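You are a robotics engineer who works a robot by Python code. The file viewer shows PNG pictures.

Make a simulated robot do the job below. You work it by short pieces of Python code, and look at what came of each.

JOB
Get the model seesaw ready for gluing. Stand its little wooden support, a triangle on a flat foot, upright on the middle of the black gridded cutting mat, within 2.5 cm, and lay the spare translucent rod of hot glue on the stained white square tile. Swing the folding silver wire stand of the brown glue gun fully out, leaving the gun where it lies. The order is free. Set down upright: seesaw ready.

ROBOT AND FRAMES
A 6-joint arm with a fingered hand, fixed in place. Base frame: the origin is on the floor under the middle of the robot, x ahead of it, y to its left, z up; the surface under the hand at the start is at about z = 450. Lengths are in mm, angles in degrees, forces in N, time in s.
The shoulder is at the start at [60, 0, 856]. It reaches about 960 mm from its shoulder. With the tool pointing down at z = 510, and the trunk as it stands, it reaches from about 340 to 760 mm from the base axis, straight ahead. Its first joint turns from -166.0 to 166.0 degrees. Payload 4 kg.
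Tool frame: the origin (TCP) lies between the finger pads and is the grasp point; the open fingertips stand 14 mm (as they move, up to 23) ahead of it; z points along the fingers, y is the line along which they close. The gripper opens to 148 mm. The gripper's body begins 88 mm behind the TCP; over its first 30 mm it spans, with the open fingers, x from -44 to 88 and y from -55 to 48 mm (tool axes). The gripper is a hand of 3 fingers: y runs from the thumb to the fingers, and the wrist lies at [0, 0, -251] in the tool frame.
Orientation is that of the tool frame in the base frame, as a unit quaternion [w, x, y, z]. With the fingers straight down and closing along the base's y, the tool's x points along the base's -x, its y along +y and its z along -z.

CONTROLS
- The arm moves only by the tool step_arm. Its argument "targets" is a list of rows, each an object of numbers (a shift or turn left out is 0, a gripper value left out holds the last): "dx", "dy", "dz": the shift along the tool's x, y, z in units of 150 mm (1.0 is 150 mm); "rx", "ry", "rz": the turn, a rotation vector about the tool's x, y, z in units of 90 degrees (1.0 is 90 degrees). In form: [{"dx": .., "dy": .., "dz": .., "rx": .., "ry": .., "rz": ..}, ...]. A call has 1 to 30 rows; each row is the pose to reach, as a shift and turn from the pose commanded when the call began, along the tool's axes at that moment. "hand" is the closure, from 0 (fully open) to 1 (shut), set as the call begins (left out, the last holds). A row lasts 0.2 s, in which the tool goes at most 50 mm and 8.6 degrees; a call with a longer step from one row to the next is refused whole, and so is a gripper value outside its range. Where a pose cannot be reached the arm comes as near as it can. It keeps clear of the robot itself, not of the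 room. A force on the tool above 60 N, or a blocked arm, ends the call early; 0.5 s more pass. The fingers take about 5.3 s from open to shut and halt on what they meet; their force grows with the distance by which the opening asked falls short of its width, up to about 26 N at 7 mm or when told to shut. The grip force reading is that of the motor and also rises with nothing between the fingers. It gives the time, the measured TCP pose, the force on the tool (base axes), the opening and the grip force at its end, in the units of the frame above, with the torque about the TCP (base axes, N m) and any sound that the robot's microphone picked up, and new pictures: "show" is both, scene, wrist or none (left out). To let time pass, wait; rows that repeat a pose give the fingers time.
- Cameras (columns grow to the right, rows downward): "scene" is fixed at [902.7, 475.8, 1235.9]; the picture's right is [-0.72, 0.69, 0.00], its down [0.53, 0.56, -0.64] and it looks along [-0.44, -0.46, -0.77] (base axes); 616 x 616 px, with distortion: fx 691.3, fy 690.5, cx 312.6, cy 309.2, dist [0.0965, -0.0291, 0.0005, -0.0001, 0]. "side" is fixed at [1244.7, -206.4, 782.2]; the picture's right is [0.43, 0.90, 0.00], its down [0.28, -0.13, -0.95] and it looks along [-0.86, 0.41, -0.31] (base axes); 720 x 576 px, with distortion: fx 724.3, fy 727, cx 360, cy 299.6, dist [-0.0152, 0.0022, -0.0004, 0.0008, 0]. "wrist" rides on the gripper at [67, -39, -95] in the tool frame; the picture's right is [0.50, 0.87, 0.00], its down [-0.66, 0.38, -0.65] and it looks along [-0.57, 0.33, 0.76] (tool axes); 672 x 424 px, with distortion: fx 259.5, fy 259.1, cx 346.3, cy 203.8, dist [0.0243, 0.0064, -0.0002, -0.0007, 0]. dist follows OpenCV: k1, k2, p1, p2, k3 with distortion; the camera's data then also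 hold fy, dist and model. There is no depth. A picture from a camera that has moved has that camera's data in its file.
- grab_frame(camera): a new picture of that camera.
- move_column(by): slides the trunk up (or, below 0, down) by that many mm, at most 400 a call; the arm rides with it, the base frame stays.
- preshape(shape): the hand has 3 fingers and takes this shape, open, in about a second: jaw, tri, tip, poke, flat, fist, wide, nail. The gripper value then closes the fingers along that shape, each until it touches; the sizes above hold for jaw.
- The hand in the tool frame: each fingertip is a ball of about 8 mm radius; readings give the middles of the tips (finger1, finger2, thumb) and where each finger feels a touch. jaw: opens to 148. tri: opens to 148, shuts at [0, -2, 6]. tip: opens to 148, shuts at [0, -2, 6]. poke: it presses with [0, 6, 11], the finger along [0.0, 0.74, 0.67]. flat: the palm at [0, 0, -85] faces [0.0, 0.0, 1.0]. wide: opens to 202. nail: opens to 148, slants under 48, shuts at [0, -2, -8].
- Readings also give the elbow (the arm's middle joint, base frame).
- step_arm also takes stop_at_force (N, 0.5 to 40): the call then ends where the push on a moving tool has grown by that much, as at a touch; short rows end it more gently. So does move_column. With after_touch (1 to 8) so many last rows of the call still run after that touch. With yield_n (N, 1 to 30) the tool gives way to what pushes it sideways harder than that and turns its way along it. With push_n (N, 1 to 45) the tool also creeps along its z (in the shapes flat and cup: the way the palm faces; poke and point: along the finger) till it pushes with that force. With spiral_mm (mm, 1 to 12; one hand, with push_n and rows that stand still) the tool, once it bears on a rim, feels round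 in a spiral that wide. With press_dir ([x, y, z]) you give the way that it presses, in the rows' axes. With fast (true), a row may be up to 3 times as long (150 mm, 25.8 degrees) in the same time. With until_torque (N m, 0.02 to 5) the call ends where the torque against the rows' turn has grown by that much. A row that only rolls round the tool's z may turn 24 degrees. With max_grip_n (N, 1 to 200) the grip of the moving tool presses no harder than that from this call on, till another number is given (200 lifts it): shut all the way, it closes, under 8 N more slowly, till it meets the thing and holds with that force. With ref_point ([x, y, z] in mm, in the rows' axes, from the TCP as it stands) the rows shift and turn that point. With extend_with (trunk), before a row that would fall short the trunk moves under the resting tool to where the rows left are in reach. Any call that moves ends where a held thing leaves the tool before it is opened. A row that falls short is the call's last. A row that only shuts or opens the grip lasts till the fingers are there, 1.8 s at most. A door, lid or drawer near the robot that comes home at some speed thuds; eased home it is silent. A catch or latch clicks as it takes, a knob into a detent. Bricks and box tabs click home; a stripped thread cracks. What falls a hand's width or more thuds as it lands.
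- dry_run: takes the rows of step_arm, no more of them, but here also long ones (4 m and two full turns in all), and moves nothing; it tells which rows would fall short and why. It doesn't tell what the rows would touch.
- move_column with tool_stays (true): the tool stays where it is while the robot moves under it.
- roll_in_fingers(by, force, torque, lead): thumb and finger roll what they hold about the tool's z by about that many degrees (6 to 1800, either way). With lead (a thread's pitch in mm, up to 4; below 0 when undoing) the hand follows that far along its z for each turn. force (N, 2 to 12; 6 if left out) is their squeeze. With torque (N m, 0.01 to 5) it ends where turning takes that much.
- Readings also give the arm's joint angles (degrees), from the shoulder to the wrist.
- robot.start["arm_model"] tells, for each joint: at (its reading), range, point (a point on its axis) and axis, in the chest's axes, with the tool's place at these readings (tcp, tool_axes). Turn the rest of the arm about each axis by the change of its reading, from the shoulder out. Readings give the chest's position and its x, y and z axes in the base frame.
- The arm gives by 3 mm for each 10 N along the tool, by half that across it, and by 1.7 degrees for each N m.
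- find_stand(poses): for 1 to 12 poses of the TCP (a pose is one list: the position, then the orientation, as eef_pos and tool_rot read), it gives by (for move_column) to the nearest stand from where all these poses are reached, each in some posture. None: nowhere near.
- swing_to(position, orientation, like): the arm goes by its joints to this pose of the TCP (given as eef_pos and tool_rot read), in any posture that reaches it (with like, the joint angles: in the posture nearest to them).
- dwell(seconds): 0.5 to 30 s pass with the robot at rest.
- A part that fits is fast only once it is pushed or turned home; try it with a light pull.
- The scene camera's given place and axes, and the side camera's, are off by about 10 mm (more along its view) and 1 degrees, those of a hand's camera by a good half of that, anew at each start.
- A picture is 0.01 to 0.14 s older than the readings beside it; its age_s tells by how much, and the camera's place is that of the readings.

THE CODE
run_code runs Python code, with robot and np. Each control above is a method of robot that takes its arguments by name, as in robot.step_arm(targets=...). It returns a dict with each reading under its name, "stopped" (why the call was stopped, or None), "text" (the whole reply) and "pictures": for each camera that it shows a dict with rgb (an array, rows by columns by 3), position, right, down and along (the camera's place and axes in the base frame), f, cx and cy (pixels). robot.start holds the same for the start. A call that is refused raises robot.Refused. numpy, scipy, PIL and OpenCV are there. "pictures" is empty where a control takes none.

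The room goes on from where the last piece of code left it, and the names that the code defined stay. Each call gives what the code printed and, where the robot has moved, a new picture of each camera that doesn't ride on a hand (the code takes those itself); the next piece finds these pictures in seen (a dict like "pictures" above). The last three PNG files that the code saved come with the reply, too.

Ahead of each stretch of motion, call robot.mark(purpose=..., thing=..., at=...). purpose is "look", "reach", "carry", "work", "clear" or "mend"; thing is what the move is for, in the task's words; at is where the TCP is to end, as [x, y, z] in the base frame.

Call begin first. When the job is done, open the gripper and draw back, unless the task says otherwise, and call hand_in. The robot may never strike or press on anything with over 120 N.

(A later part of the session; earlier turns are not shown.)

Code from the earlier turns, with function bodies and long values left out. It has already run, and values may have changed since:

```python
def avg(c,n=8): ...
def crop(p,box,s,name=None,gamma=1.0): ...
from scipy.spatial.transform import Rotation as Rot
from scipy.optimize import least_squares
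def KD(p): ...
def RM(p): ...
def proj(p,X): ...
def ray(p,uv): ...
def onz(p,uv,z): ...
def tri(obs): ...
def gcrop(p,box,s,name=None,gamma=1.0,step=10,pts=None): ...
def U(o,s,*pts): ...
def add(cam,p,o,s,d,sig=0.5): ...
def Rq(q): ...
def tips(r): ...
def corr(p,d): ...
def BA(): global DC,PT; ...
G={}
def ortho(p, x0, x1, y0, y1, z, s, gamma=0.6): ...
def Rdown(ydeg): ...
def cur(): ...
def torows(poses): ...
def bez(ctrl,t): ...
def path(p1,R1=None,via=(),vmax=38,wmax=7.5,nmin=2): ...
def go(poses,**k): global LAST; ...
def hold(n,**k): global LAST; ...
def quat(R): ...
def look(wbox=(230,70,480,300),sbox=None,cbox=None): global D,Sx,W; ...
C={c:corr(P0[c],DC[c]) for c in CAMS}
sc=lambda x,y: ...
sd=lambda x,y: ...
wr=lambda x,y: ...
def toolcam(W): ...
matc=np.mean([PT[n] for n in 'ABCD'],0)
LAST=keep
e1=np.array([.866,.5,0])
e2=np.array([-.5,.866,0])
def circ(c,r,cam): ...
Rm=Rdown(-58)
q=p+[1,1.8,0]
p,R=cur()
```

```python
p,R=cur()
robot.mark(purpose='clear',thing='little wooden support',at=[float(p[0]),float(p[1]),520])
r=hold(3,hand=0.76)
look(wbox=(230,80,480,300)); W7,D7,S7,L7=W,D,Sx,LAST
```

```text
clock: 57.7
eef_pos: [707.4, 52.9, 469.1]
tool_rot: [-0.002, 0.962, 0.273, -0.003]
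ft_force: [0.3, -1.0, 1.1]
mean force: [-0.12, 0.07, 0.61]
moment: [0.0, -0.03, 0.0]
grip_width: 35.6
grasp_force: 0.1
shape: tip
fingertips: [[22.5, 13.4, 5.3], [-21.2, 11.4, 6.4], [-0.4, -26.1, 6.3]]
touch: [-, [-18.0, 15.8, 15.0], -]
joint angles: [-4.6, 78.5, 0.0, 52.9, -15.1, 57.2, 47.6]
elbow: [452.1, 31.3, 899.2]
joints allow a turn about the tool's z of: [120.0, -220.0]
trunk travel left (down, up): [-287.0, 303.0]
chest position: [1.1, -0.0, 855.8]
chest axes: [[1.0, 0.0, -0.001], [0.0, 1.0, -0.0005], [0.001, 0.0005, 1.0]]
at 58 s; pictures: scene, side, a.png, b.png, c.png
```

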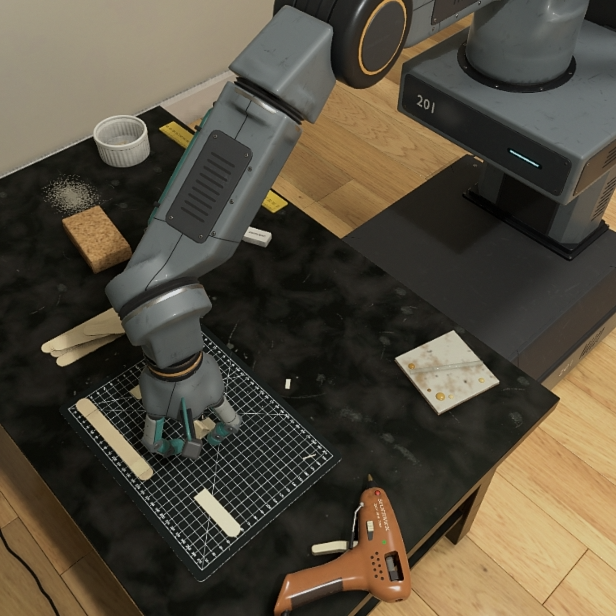

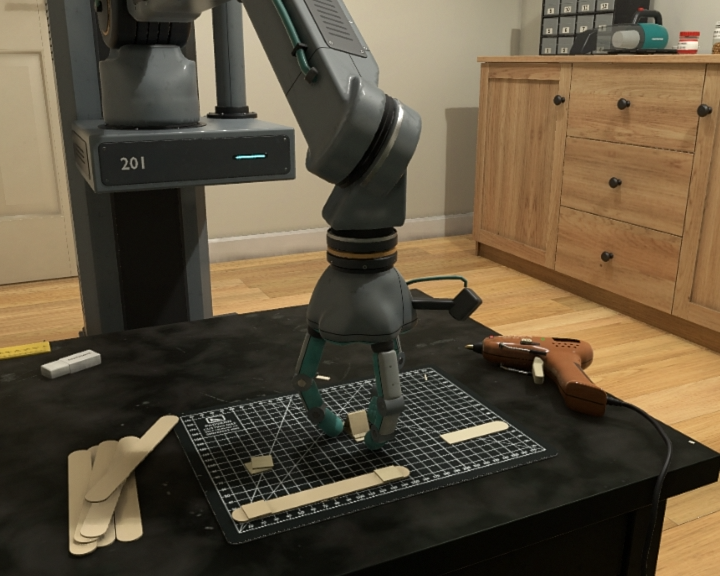

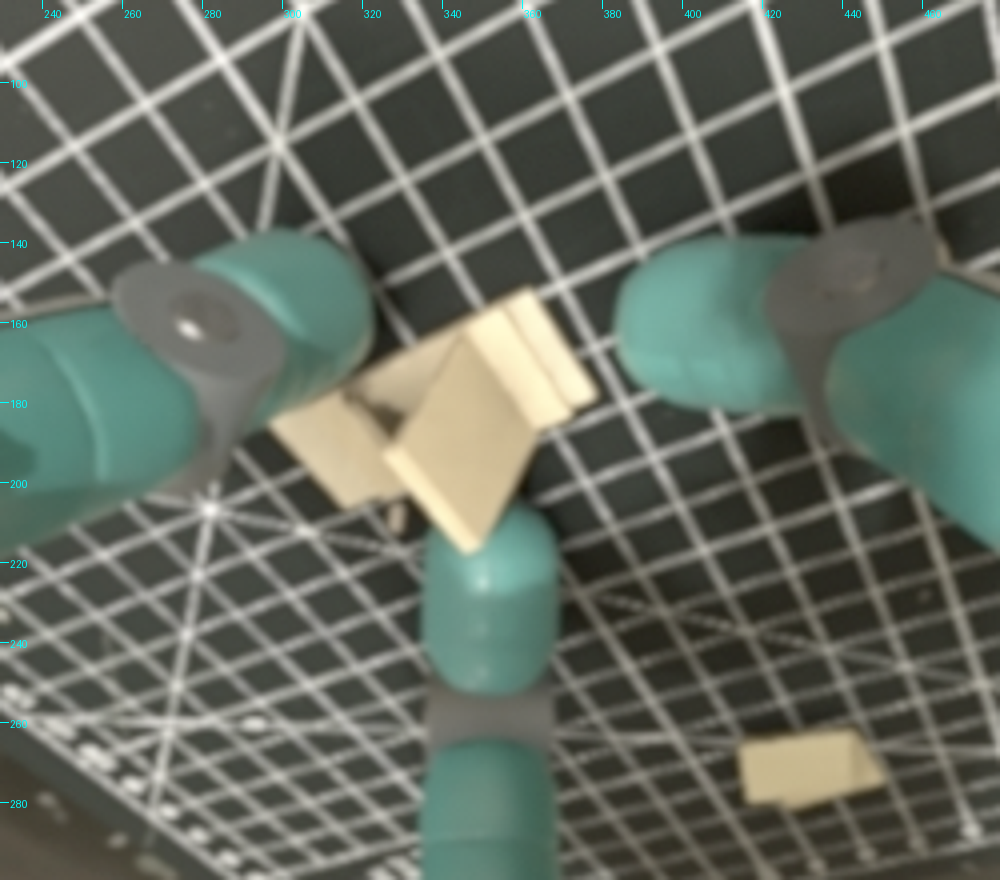

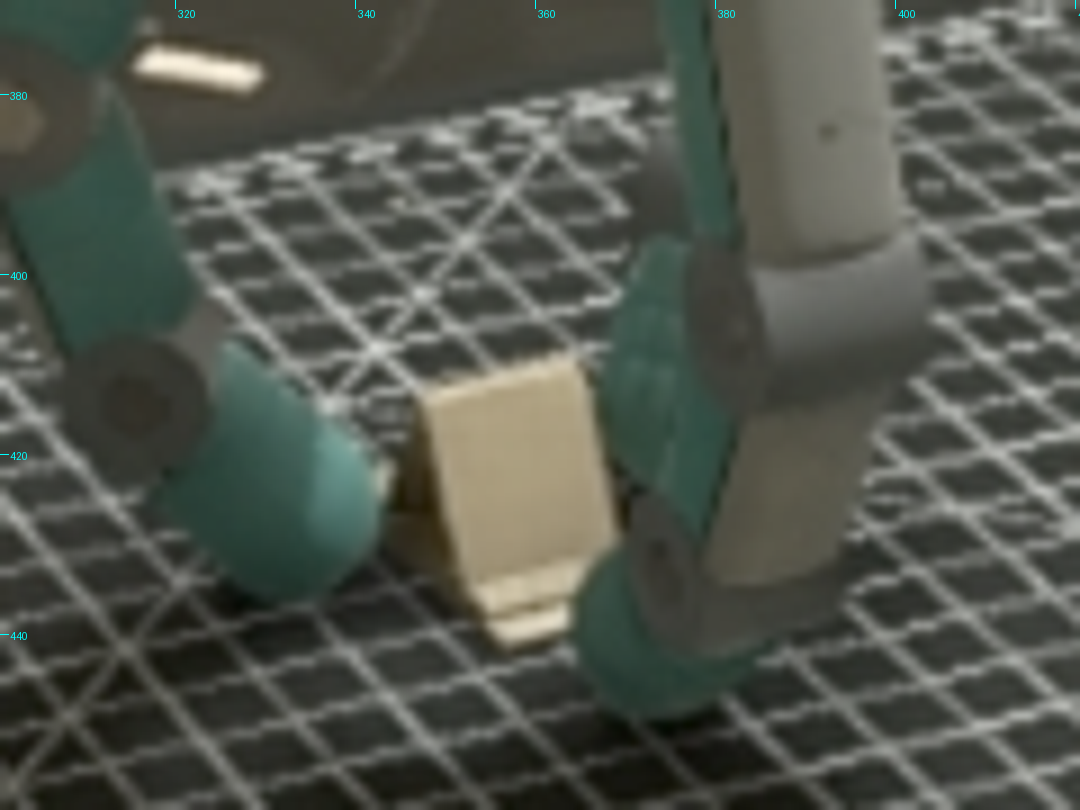

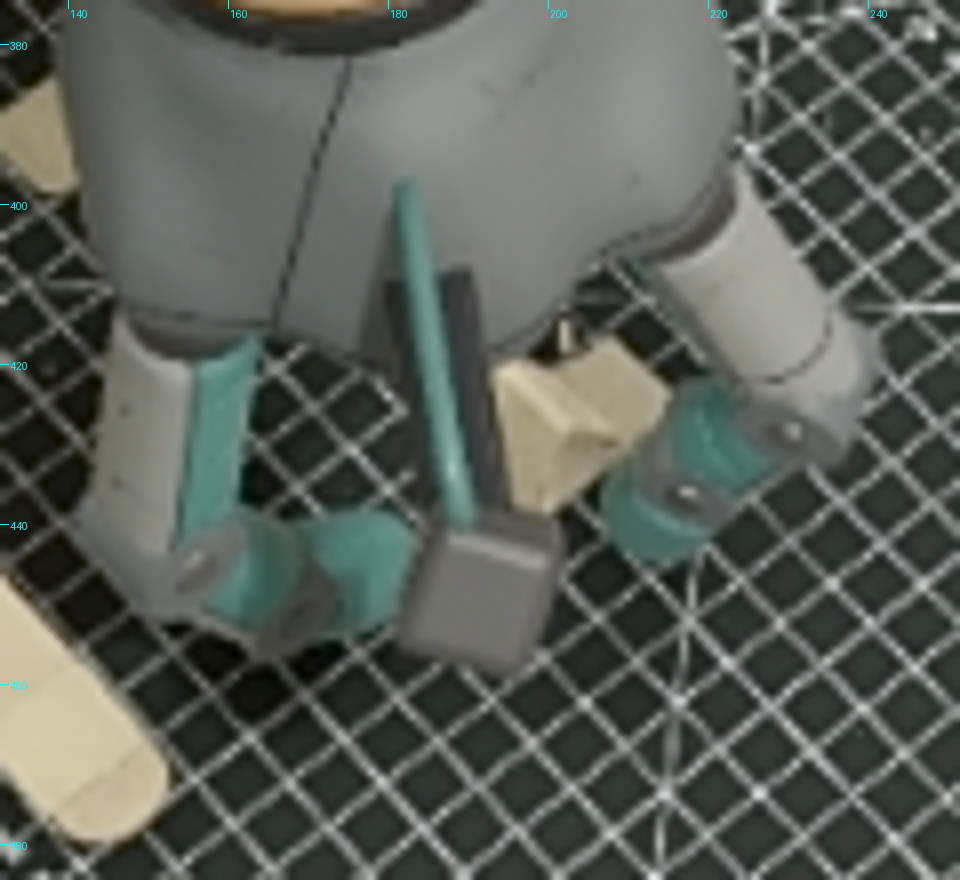

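```python
sc=lambda x,y:(C['scene'],U((330,485),14,(x,y)))
sd=lambda x,y:(C['side'],U((485,328),16,(x,y)))
wr=lambda x,y:(C['wrist'],U((430,230),14,(x,y)))
GO=dict(piv=[sc(446,270),sd(255,250),wr(600,438)],bend=[sc(355,388),sd(390,312),wr(528,492)],slv=[sc(322,657),sd(718,370)],end=[sc(293,885),sd(975,413),wr(468,680)],sw=[sc(563,575),sd(665,192),wr(673,585)])
for n,o in GO.items():
    X,e=tri(o);G[n]=X;print(n,X.round(1),e)
d=G['end']-G['bend']; wa=np.degrees(np.arctan2(d[1],d[0])); print(wa)
Rg=Rdown(wa-90); wp=G['slv']+0.42*(G['end']-G['slv'])
q=wp+(26-7)*Rg[:,1]; q[2]=510; print(q)
p,R=cur()
up=[(p+[0,0,h],R) for h in (3,10,20)]
keep=LAST; LAST=dict(LAST); LAST['eef_pos']=p+[0,0,29]
rest=path(q,Rg,via=[p+[0,0,75],q+[0,-10,35]],nmin=12); LAST=keep
print(robot.dry_run(targets=torows(up+rest))['text'])
assert abs(wa-37)<4 and np.linalg.norm(q[:2]-[675,271])<6
robot.mark(purpose='reach',thing='folding silver wire stand of the glue gun',at=[float(q[0]),float(q[1]),492])
r=go(up+rest)
look(wbox=(200,40,500,320)); W8,D8,S8,L8=W,D,Sx,LAST
```

```text
piv [627.  264.6 480. ] [array([-0.1, -0.3]), array([ 0.4, -0.1]), array([-0.1, -0.2])]
bend [639.4 266.6 479.5] [array([-0.1, -0. ]), array([ 0.1, -0.1]), array([-0. , -0.1])]
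slv [657.  280.4 479.4] [array([-0. ,  0.4]), array([-0.3, -0.2])]
end [671.5 291.  479.5] [array([-0.4,  0.2]), array([-0.1,  0. ]), array([0.3, 0. ])]
sw [639.8 289.4 484.3] [array([-0.2, -0.2]), array([0.1, 0.2]), array([0.2, 0.1])]
37.31909909751514
[674.61526942 269.73771504 510.        ]
every row is in reach
fingertips at the last pose, as now bent (base frame): [[699.0, 273.0, 505.0], [664.0, 248.0, 503.0], [658.0, 291.0, 503.0]]
clock: 61.2
eef_pos: [673.2, 271.2, 509.3]
tool_rot: [0.001, 0.948, 0.319, 0.0]
ft_force: [0.2, -0.1, 0.3]
moment: [0.0, 0.01, -0.01]
grip_width: 35.8
grasp_force: 0.1
shape: tip
fingertips: [[22.2, 12.8, 5.5], [-22.6, 12.6, 5.8], [-0.4, -26.1, 6.3]]
joint angles: [-23.8, 77.5, 0.0, 46.6, -17.9, 65.5, 58.8]
elbow: [417.4, 157.8, 907.8]
joints allow a turn about the tool's z of: [110.0, -230.0]
trunk travel left (down, up): [-287.0, 303.0]
chest position: [1.0, 0.4, 855.8]
chest axes: [[1.0, 0.0, -0.0009], [0.0, 1.0, -0.001], [0.0009, 0.001, 1.0]]
at 61 s; pictures: scene, side, a.png, b.png, c.png
```

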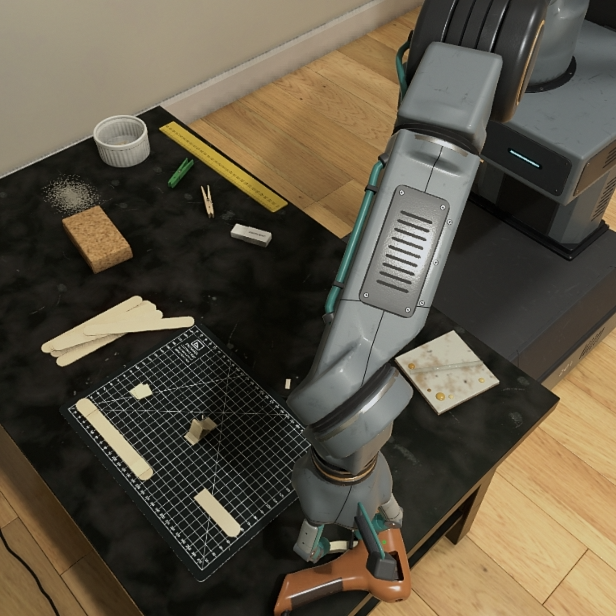

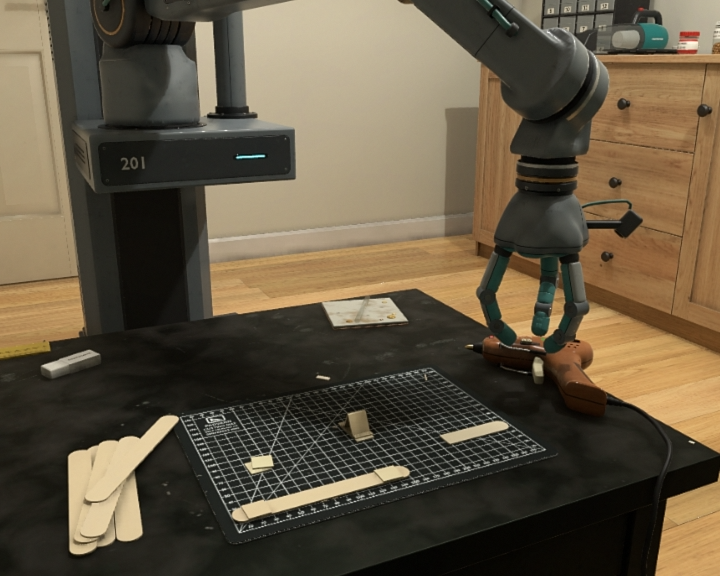

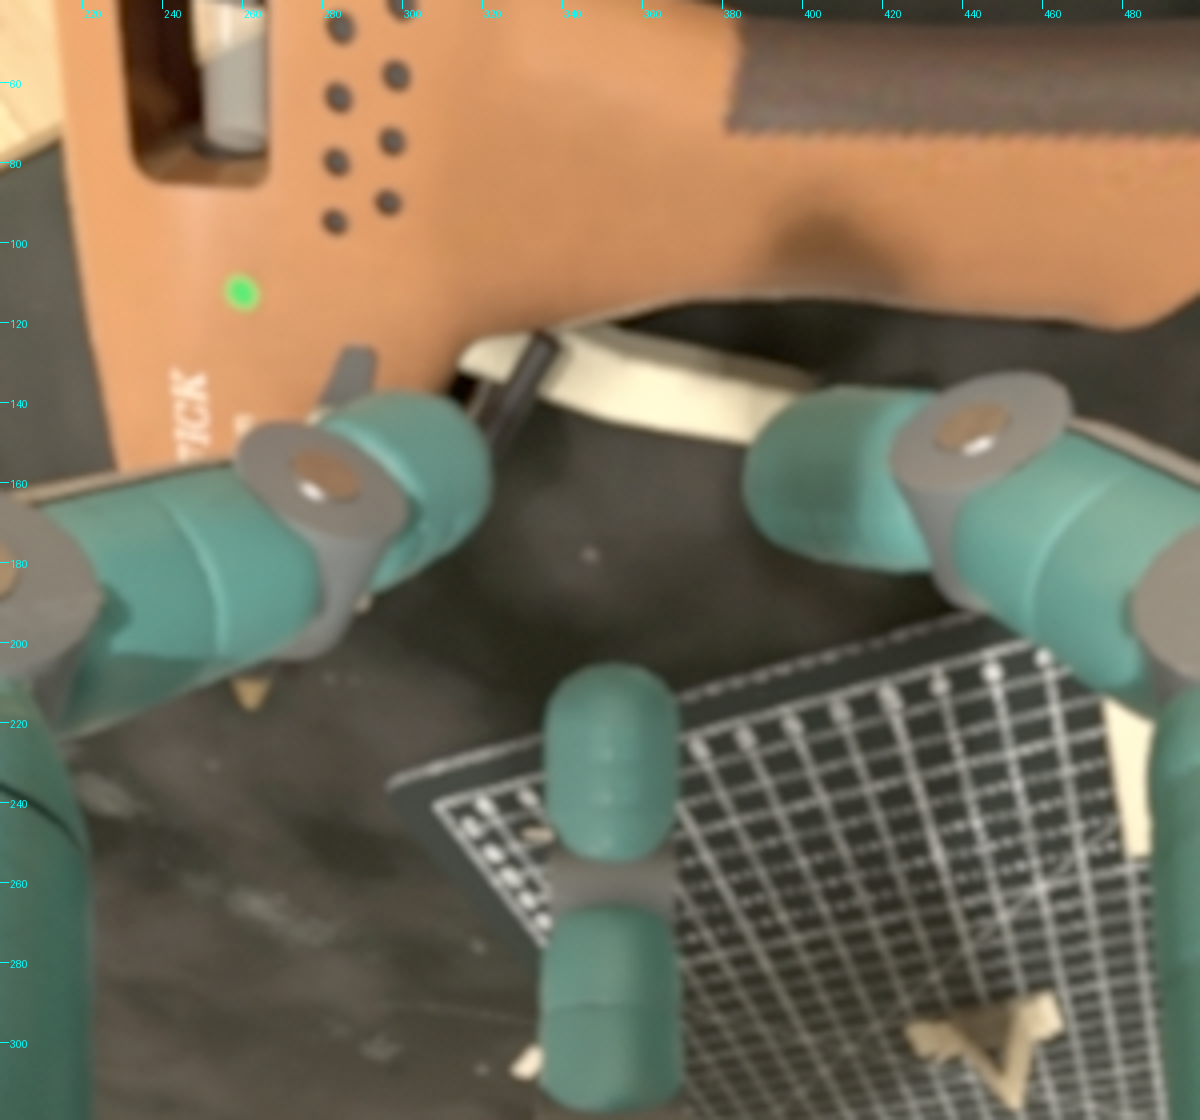

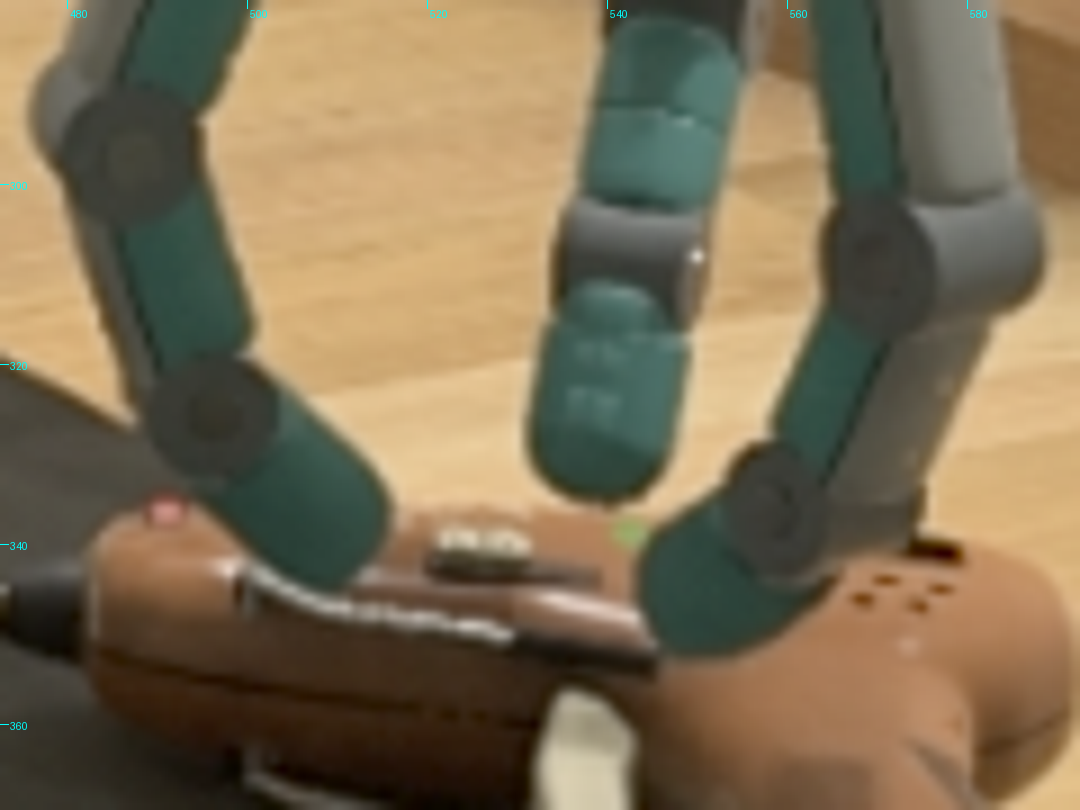

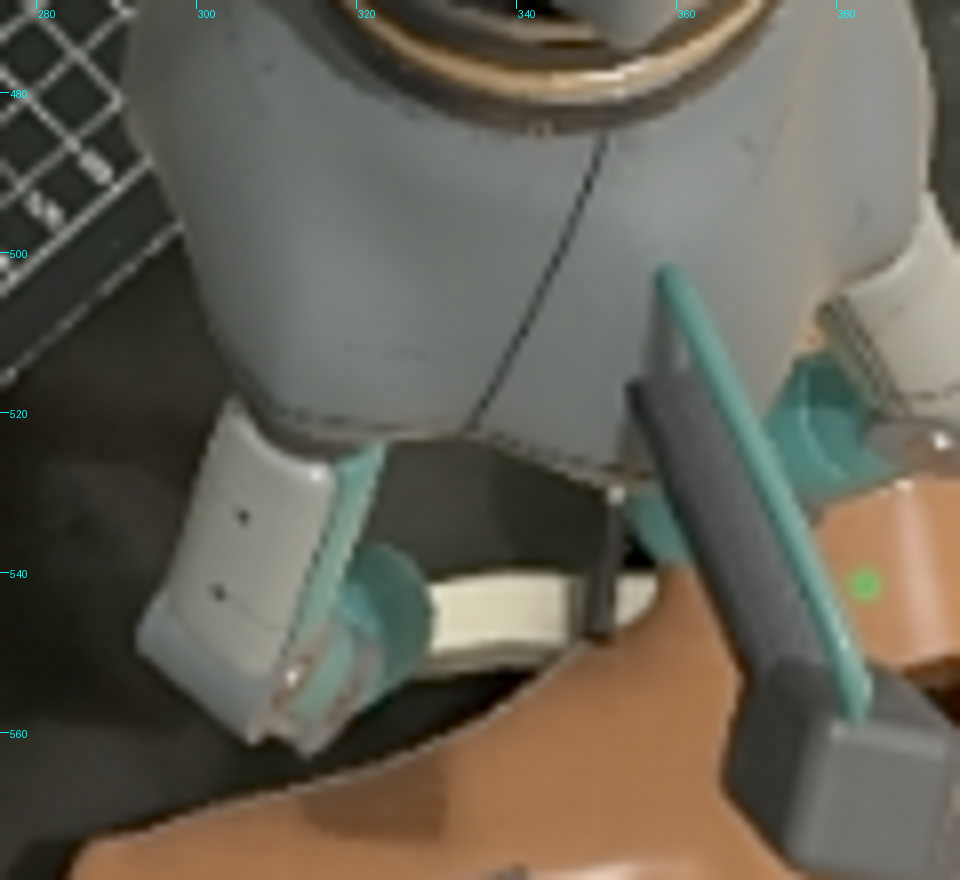

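```python
def campose(p,R):
    t=toolcam(W); q=dict(t); q['position']=p+R@t['position']; q['right'],q['down'],q['along']=RM(t)@R.T; return q
def locate(obs,extra=()):
    p0,R0=cur()
    def f(x):
        p=p0+x[:3]; R=Rot.from_rotvec(np.radians(x[3:])).as_matrix()@R0
        c=campose(p,R); r=[(proj(c,X)[0]-uv)/.8 for X,uv in obs]
        T=p+np.array(LAST['fingertips'])@R.T
        r+=[(proj(cam,T[i])[0]-uv)/.7 for cam,i,uv in extra]
        return np.r_[np.ravel(r),x[:3]/3,x[3:]/.3]
    s=least_squares(f,np.zeros(6)); print('offset',s.x.round(2),'res',s.fun.round(1))
    return p0+s.x[:3],Rot.from_rotvec(np.radians(s.x[3:])).as_matrix()@R0
w=lambda x,y:U((200,40),4,(x,y))
u,v=proj(corr(D,DC['side']),cur()[0])[0].astype(int); o=(u-60,v-50)
pl,Rl=locate([(PT['B'],w(434,804)),(PT['grn'],w(242,292)),(PT['noz'],w(251,711)),(PT['s2'],w(1126,858)),(G['end'],w(547,338))],[(C['side'],2,U(o,9,(603,432)))])
for n in G: print(n,(Rl.T@(G[n]-pl)).round(1))
for n,sxy,wxy in [('slot end',(565,778),(360,346)),('hole1',(655,957),(335,221)),('hole2',(590,1013),(388,203))]:
    X,e=tri([sc(*sxy),(campose(pl,Rl),w(*wxy))]+([sd(875,258)] if n=='slot end' else [sd(1093,245)] if n=='hole1' else [sd(1152,286)])); print(n,X.round(1),e,(Rl.T@(X-pl)).round(1))
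print('grn',Rl.T@(PT['grn']-pl))
cw_=campose(pl,Rl); cw_['rgb']=W['rgb']
ortho(cw_,620,720,240,340,479.5,9).save('a.png')
ortho(C['scene'],620,720,240,340,479.5,9).save('c.png')
gcrop(D,(480,300,590,390),10,'b.png',0.7,20,pts=proj(C['side'],sum([circ(t,8,C['side']) for t in pl+np.array(LAST['fingertips'])@Rl.T],[])))
print(pl+np.array(LAST['fingertips'])@Rl.T)
```

```text
offset [-0.52  0.7   0.58  0.18 -0.19  0.27] res [ 0.1  0.7 -0.1 -0.2  0.7 -1.6  0.4 -0.6 -0.6  1.2 -0.3  0.6 -0.2  0.2
  0.2  0.6 -0.6  0.9]
piv [-40.8 -22.   29.7]
bend [-29.8 -16.   30.3]
slv [ -7.4 -16.3  30.5]
end [ 10.5 -15.9  30.4]
sw [-15.6 -33.9  25.4]
slot end [650.1 299.9 481.4] [array([ 0. , -0.2]), array([ 0., -0.]), array([0.2, 0.1])] [ -1.  -36.1  28.4]
hole1 [655.4 314.4 482. ] [array([-0.,  0.]), array([-0.1,  0. ]), array([0., 0.])] [ 12.  -44.3  27.9]
hole2 [662.  313.8 481.6] [array([-0.1,  0.1]), array([-0. , -0.3]), array([-0.2, -0.1])] [ 16.9 -39.8  28.3]
grn [ -1.42918071 -50.95995926  27.59804053]
[[698.10805874 275.25299798 504.48939796]
 [662.43121986 248.15858696 504.01394066]
 [656.5100609  292.3795985  503.5427561 ]]
at 61 s; pictures: a.png, c.png, b.png
```

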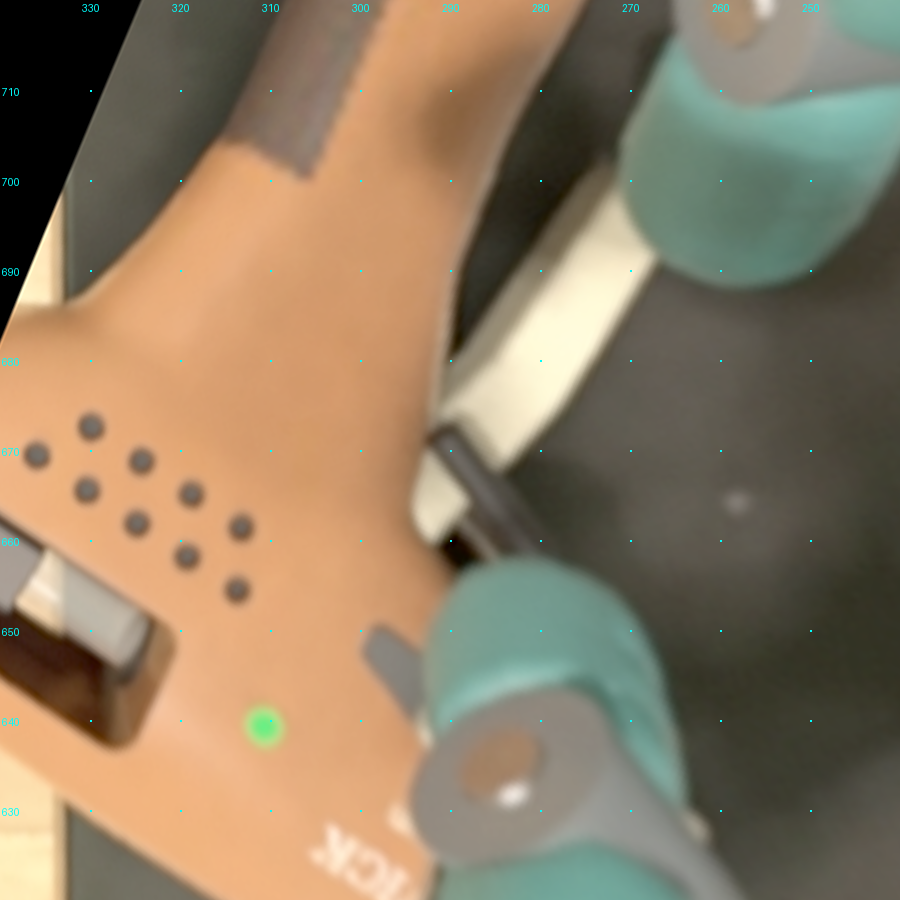

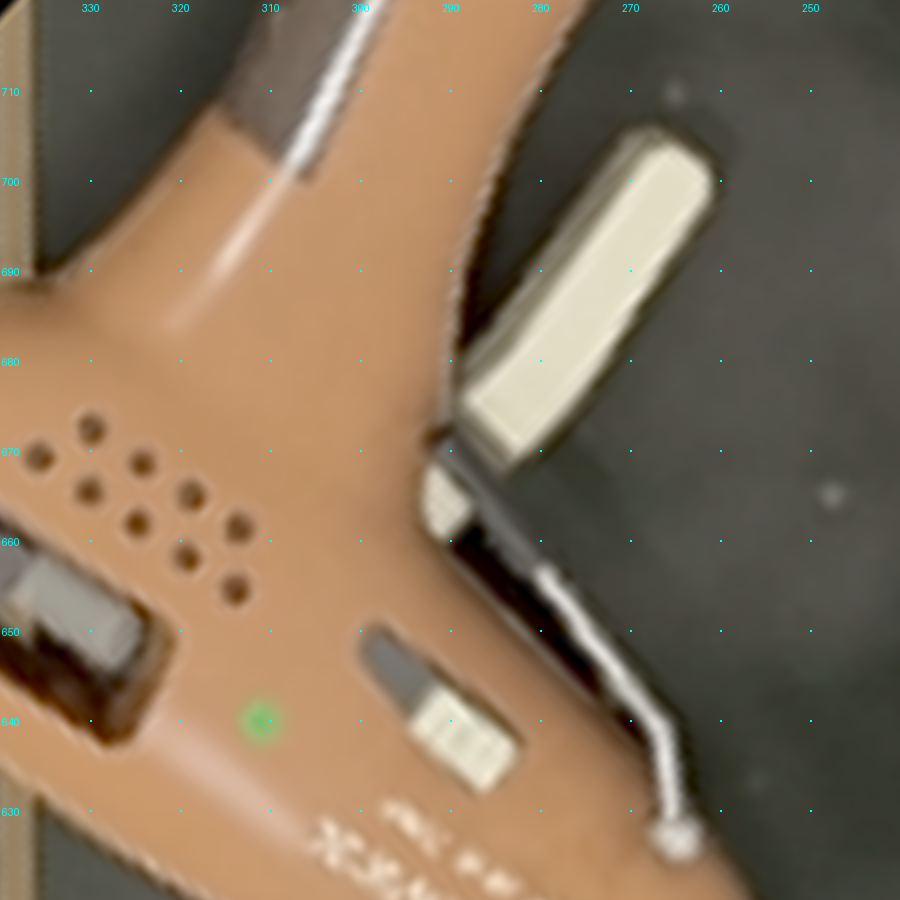

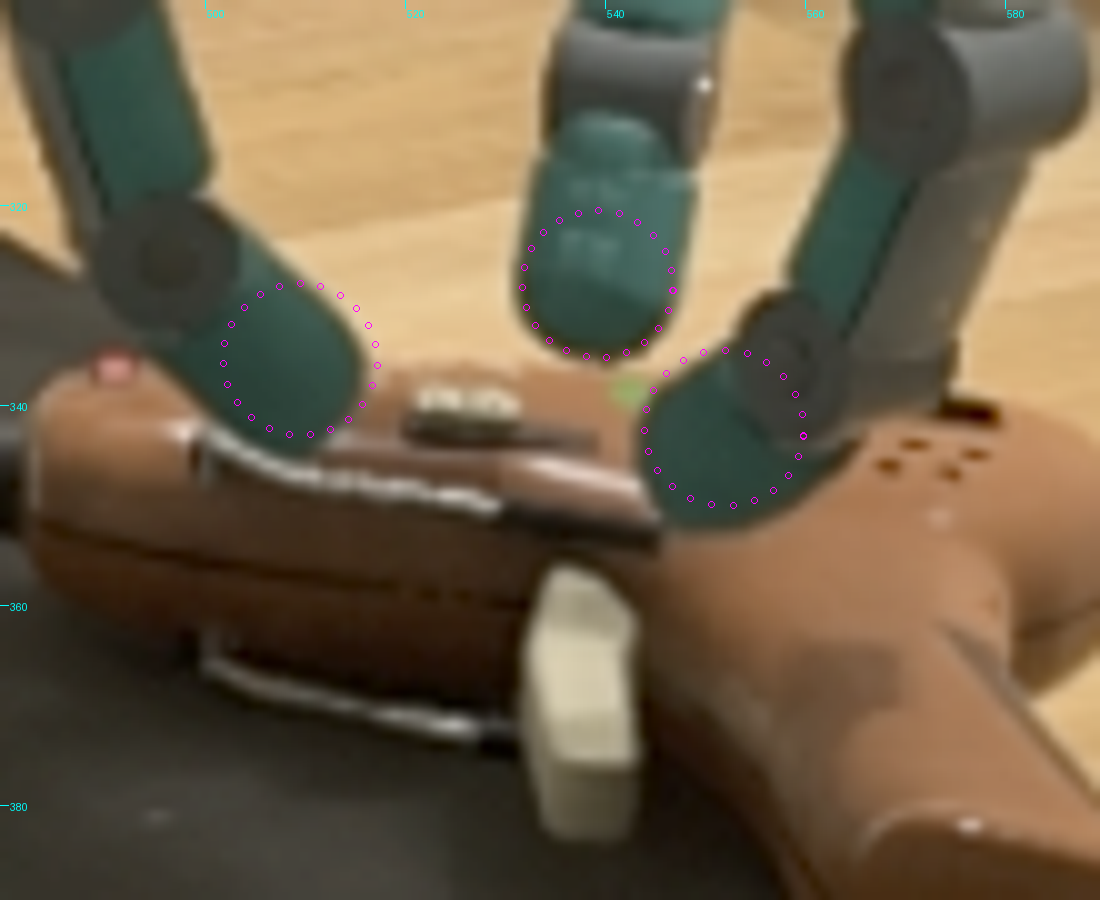

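```python
p,R=cur(); q=p+R@np.array([2.5,3.0,0])
r=go([([p[0]+.6*(q[0]-p[0]),p[1]+.6*(q[1]-p[1]),p[2]-4],Rg)]+[([q[0],q[1],p[2]-h],Rg) for h in (9,12.5,14.5,15.5,16.3,17,17.6,18.2,18.8)],stop_at_force=1.2)
def lookg():
    global W,D,Sx
    W=avg('wrist',3); gcrop(W,(200,40,500,320),4,'a.png',0.7,20)
    D=avg('side',3); gcrop(D,(460,305,610,420),7,'b.png',0.7,20,pts=proj(C['side'],[PT['noz'],PT['led'],PT['grn']]))
    Sx=avg('scene',3); gcrop(Sx,(260,440,436,616),5,'c.png',0.7,20,pts=proj(C['scene'],[PT['noz'],PT['led'],PT['grn']]))
lookg()
```

```text
clock: 63.6
eef_pos: [679.0, 270.2, 492.6]
tool_rot: [0.0, 0.948, 0.319, 0.001]
ft_force: [-0.7, -0.2, 0.7]
moment: [0.0, -0.04, 0.02]
grip_width: 35.8
grasp_force: 0.2
shape: tip
fingertips: [[22.2, 12.8, 5.5], [-22.6, 12.6, 5.8], [-0.4, -26.1, 6.3]]
touch: [-, -, [-0.5, -20.7, 10.7]]
joint angles: [-23.5, 80.2, 0.0, 43.5, -18.0, 65.9, 58.4]
elbow: [417.9, 154.8, 882.6]
joints allow a turn about the tool's z of: [110.0, -230.0]
trunk travel left (down, up): [-287.0, 303.0]
chest position: [1.0, 0.4, 855.8]
chest axes: [[1.0, 0.0, -0.0009], [0.0, 1.0, -0.001], [0.0009, 0.001, 1.0]]
stopped in row 10: the force on the tool changed by as much as was asked; the commanded pose now lies on the row's line, as far along as the tool got
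at 64 s; pictures: scene, side, a.png, b.png, c.png
```

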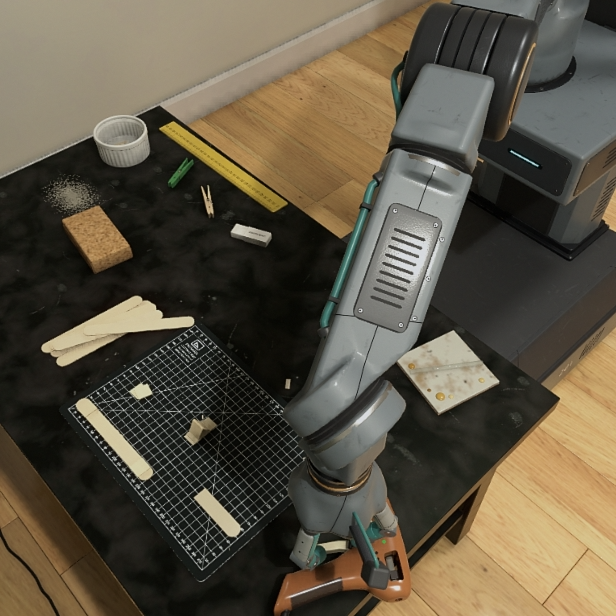

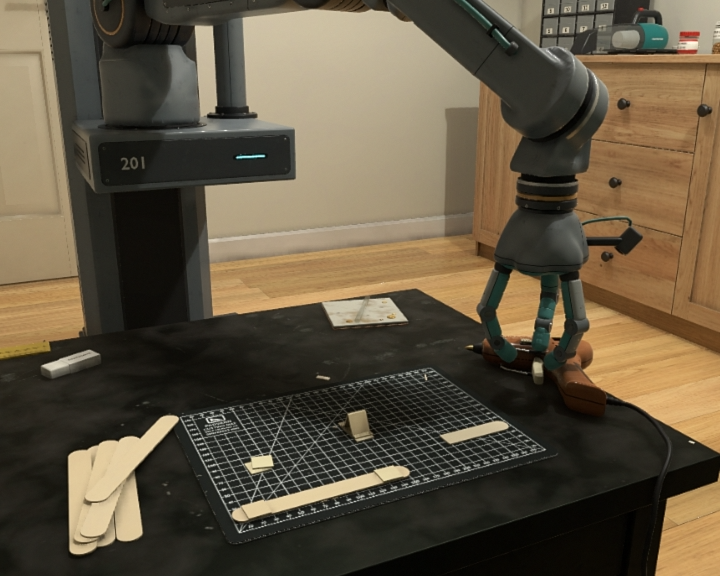

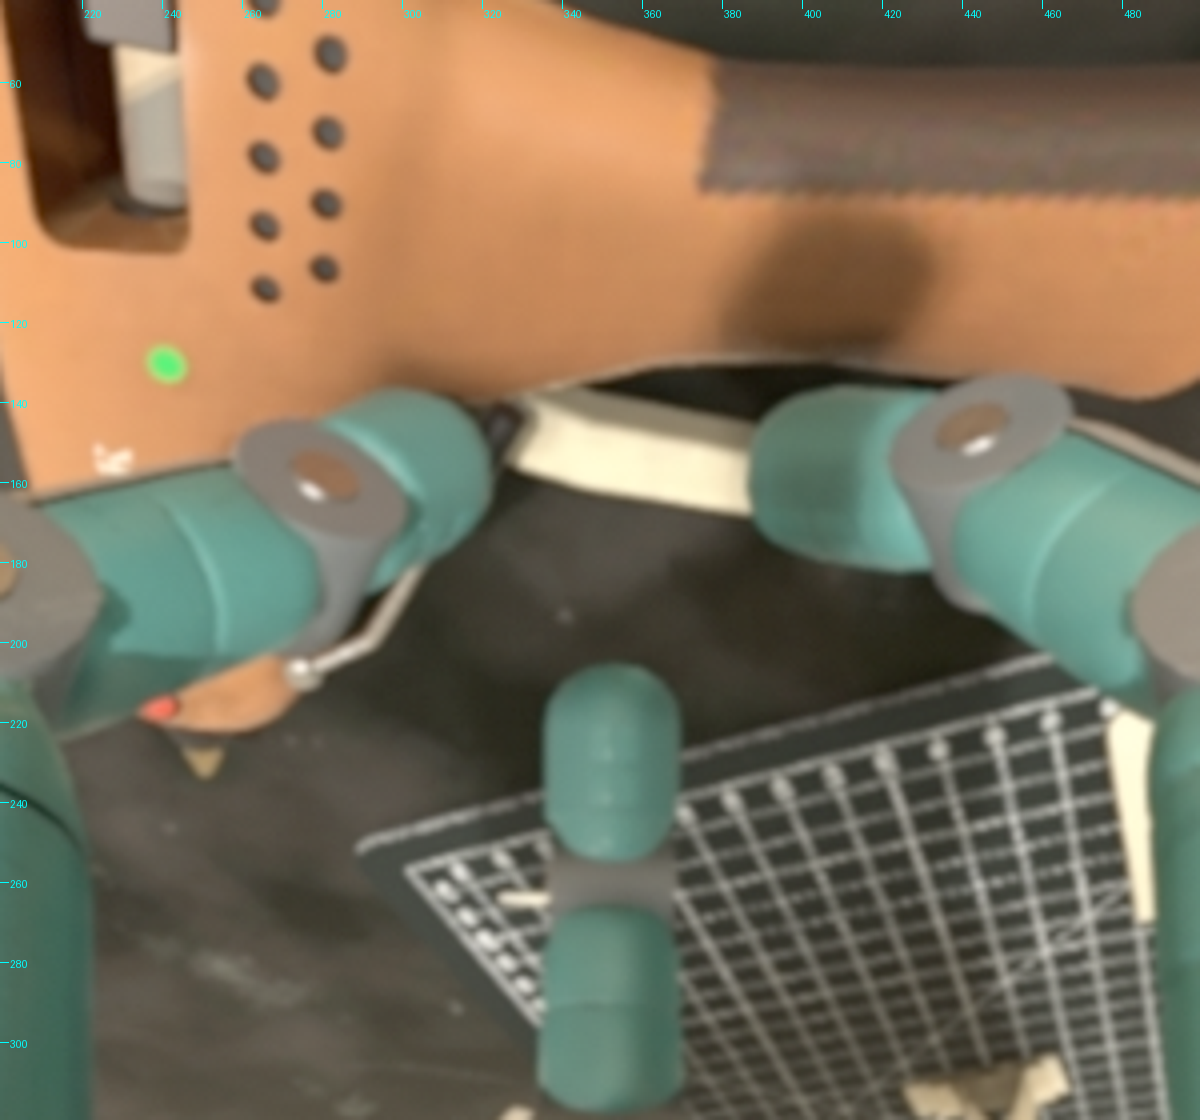

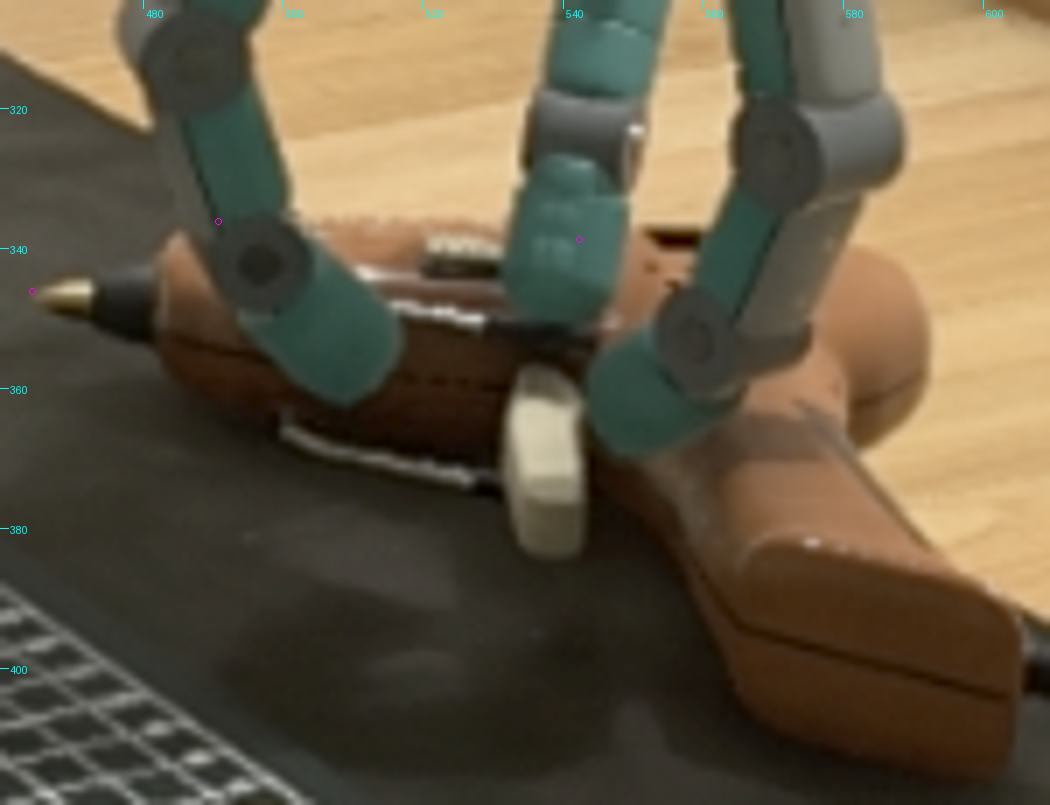

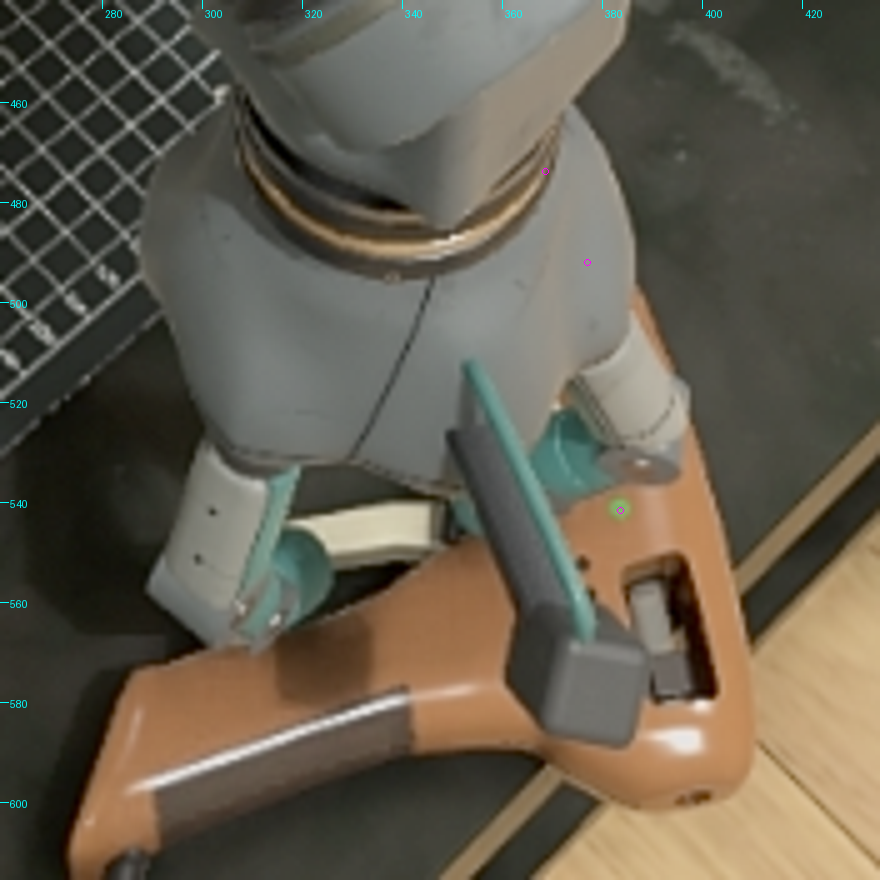

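```python
pl,Rl=locate([(PT['B'],w(405,870)),(PT['grn'],w(166,364)),(PT['noz'],w(205,780)),(PT['s2'],w(1142,924)),(G['piv'],w(303,673))])
p,R=cur()
PIV=G['piv']+(p-pl); TH=np.array([-0.4,-26.1,0]); th0=p+R@TH; Z0=p[2]
print('pivot',PIV,'thumb radius',np.linalg.norm((th0-PIV)[:2]))
def Rz(a): return Rot.from_euler('z',a,degrees=True).as_matrix()
def arc(a):
    Rr=Rz(-0.8*a)@Rg; t=PIV+Rz(-a)@(th0-PIV); q=t-Rr@TH
    q[2]=Z0-np.interp(a,[0,2,12,30,42],[0,0.3,3.5,3.5,6]); return q,Rr
robot.mark(purpose='work',thing='folding silver wire stand of the glue gun',at=[float(x) for x in arc(100)[0]])
r=go([arc(a) for a in (1,2.5,4.5,7,10,13,16,19,21,22)])
lookg()
```

```text
offset [-2.16  1.02  0.17  0.12  0.04  0.12] res [ 0.7  0.3 -0.2 -0.7  0.8 -0.7 -0.5 -0.4 -0.6  1.6 -0.7  0.3  0.1  0.4
  0.1  0.4]
pivot [629.1505952  263.53699273 479.78543745] thumb radius 43.355407541763206
clock: 66.3
eef_pos: [679.4, 250.6, 488.4]
tool_rot: [0.0, 0.985, 0.173, -0.001]
ft_force: [-0.2, 0.7, -0.2]
moment: [0.04, 0.01, 0.02]
grip_width: 33.2
grasp_force: 0.1
shape: tip
fingertips: [[22.2, 12.8, 5.5], [-22.6, 12.6, 5.8], [0.1, -25.9, 5.6]]
touch: [-, -, [-1.1, -17.8, 8.8]]
joint angles: [-22.0, 79.3, 0.0, 46.5, -17.0, 63.4, 74.8]
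elbow: [420.2, 151.3, 892.3]
joints allow a turn about the tool's z of: [90.0, -240.0]
trunk travel left (down, up): [-287.0, 303.0]
chest position: [1.0, 0.3, 855.7]
chest axes: [[1.0, -0.0001, -0.0009], [0.0, 1.0, -0.001], [0.0009, 0.001, 1.0]]
at 66 s; pictures: scene, side, a.png, b.png, c.png
```

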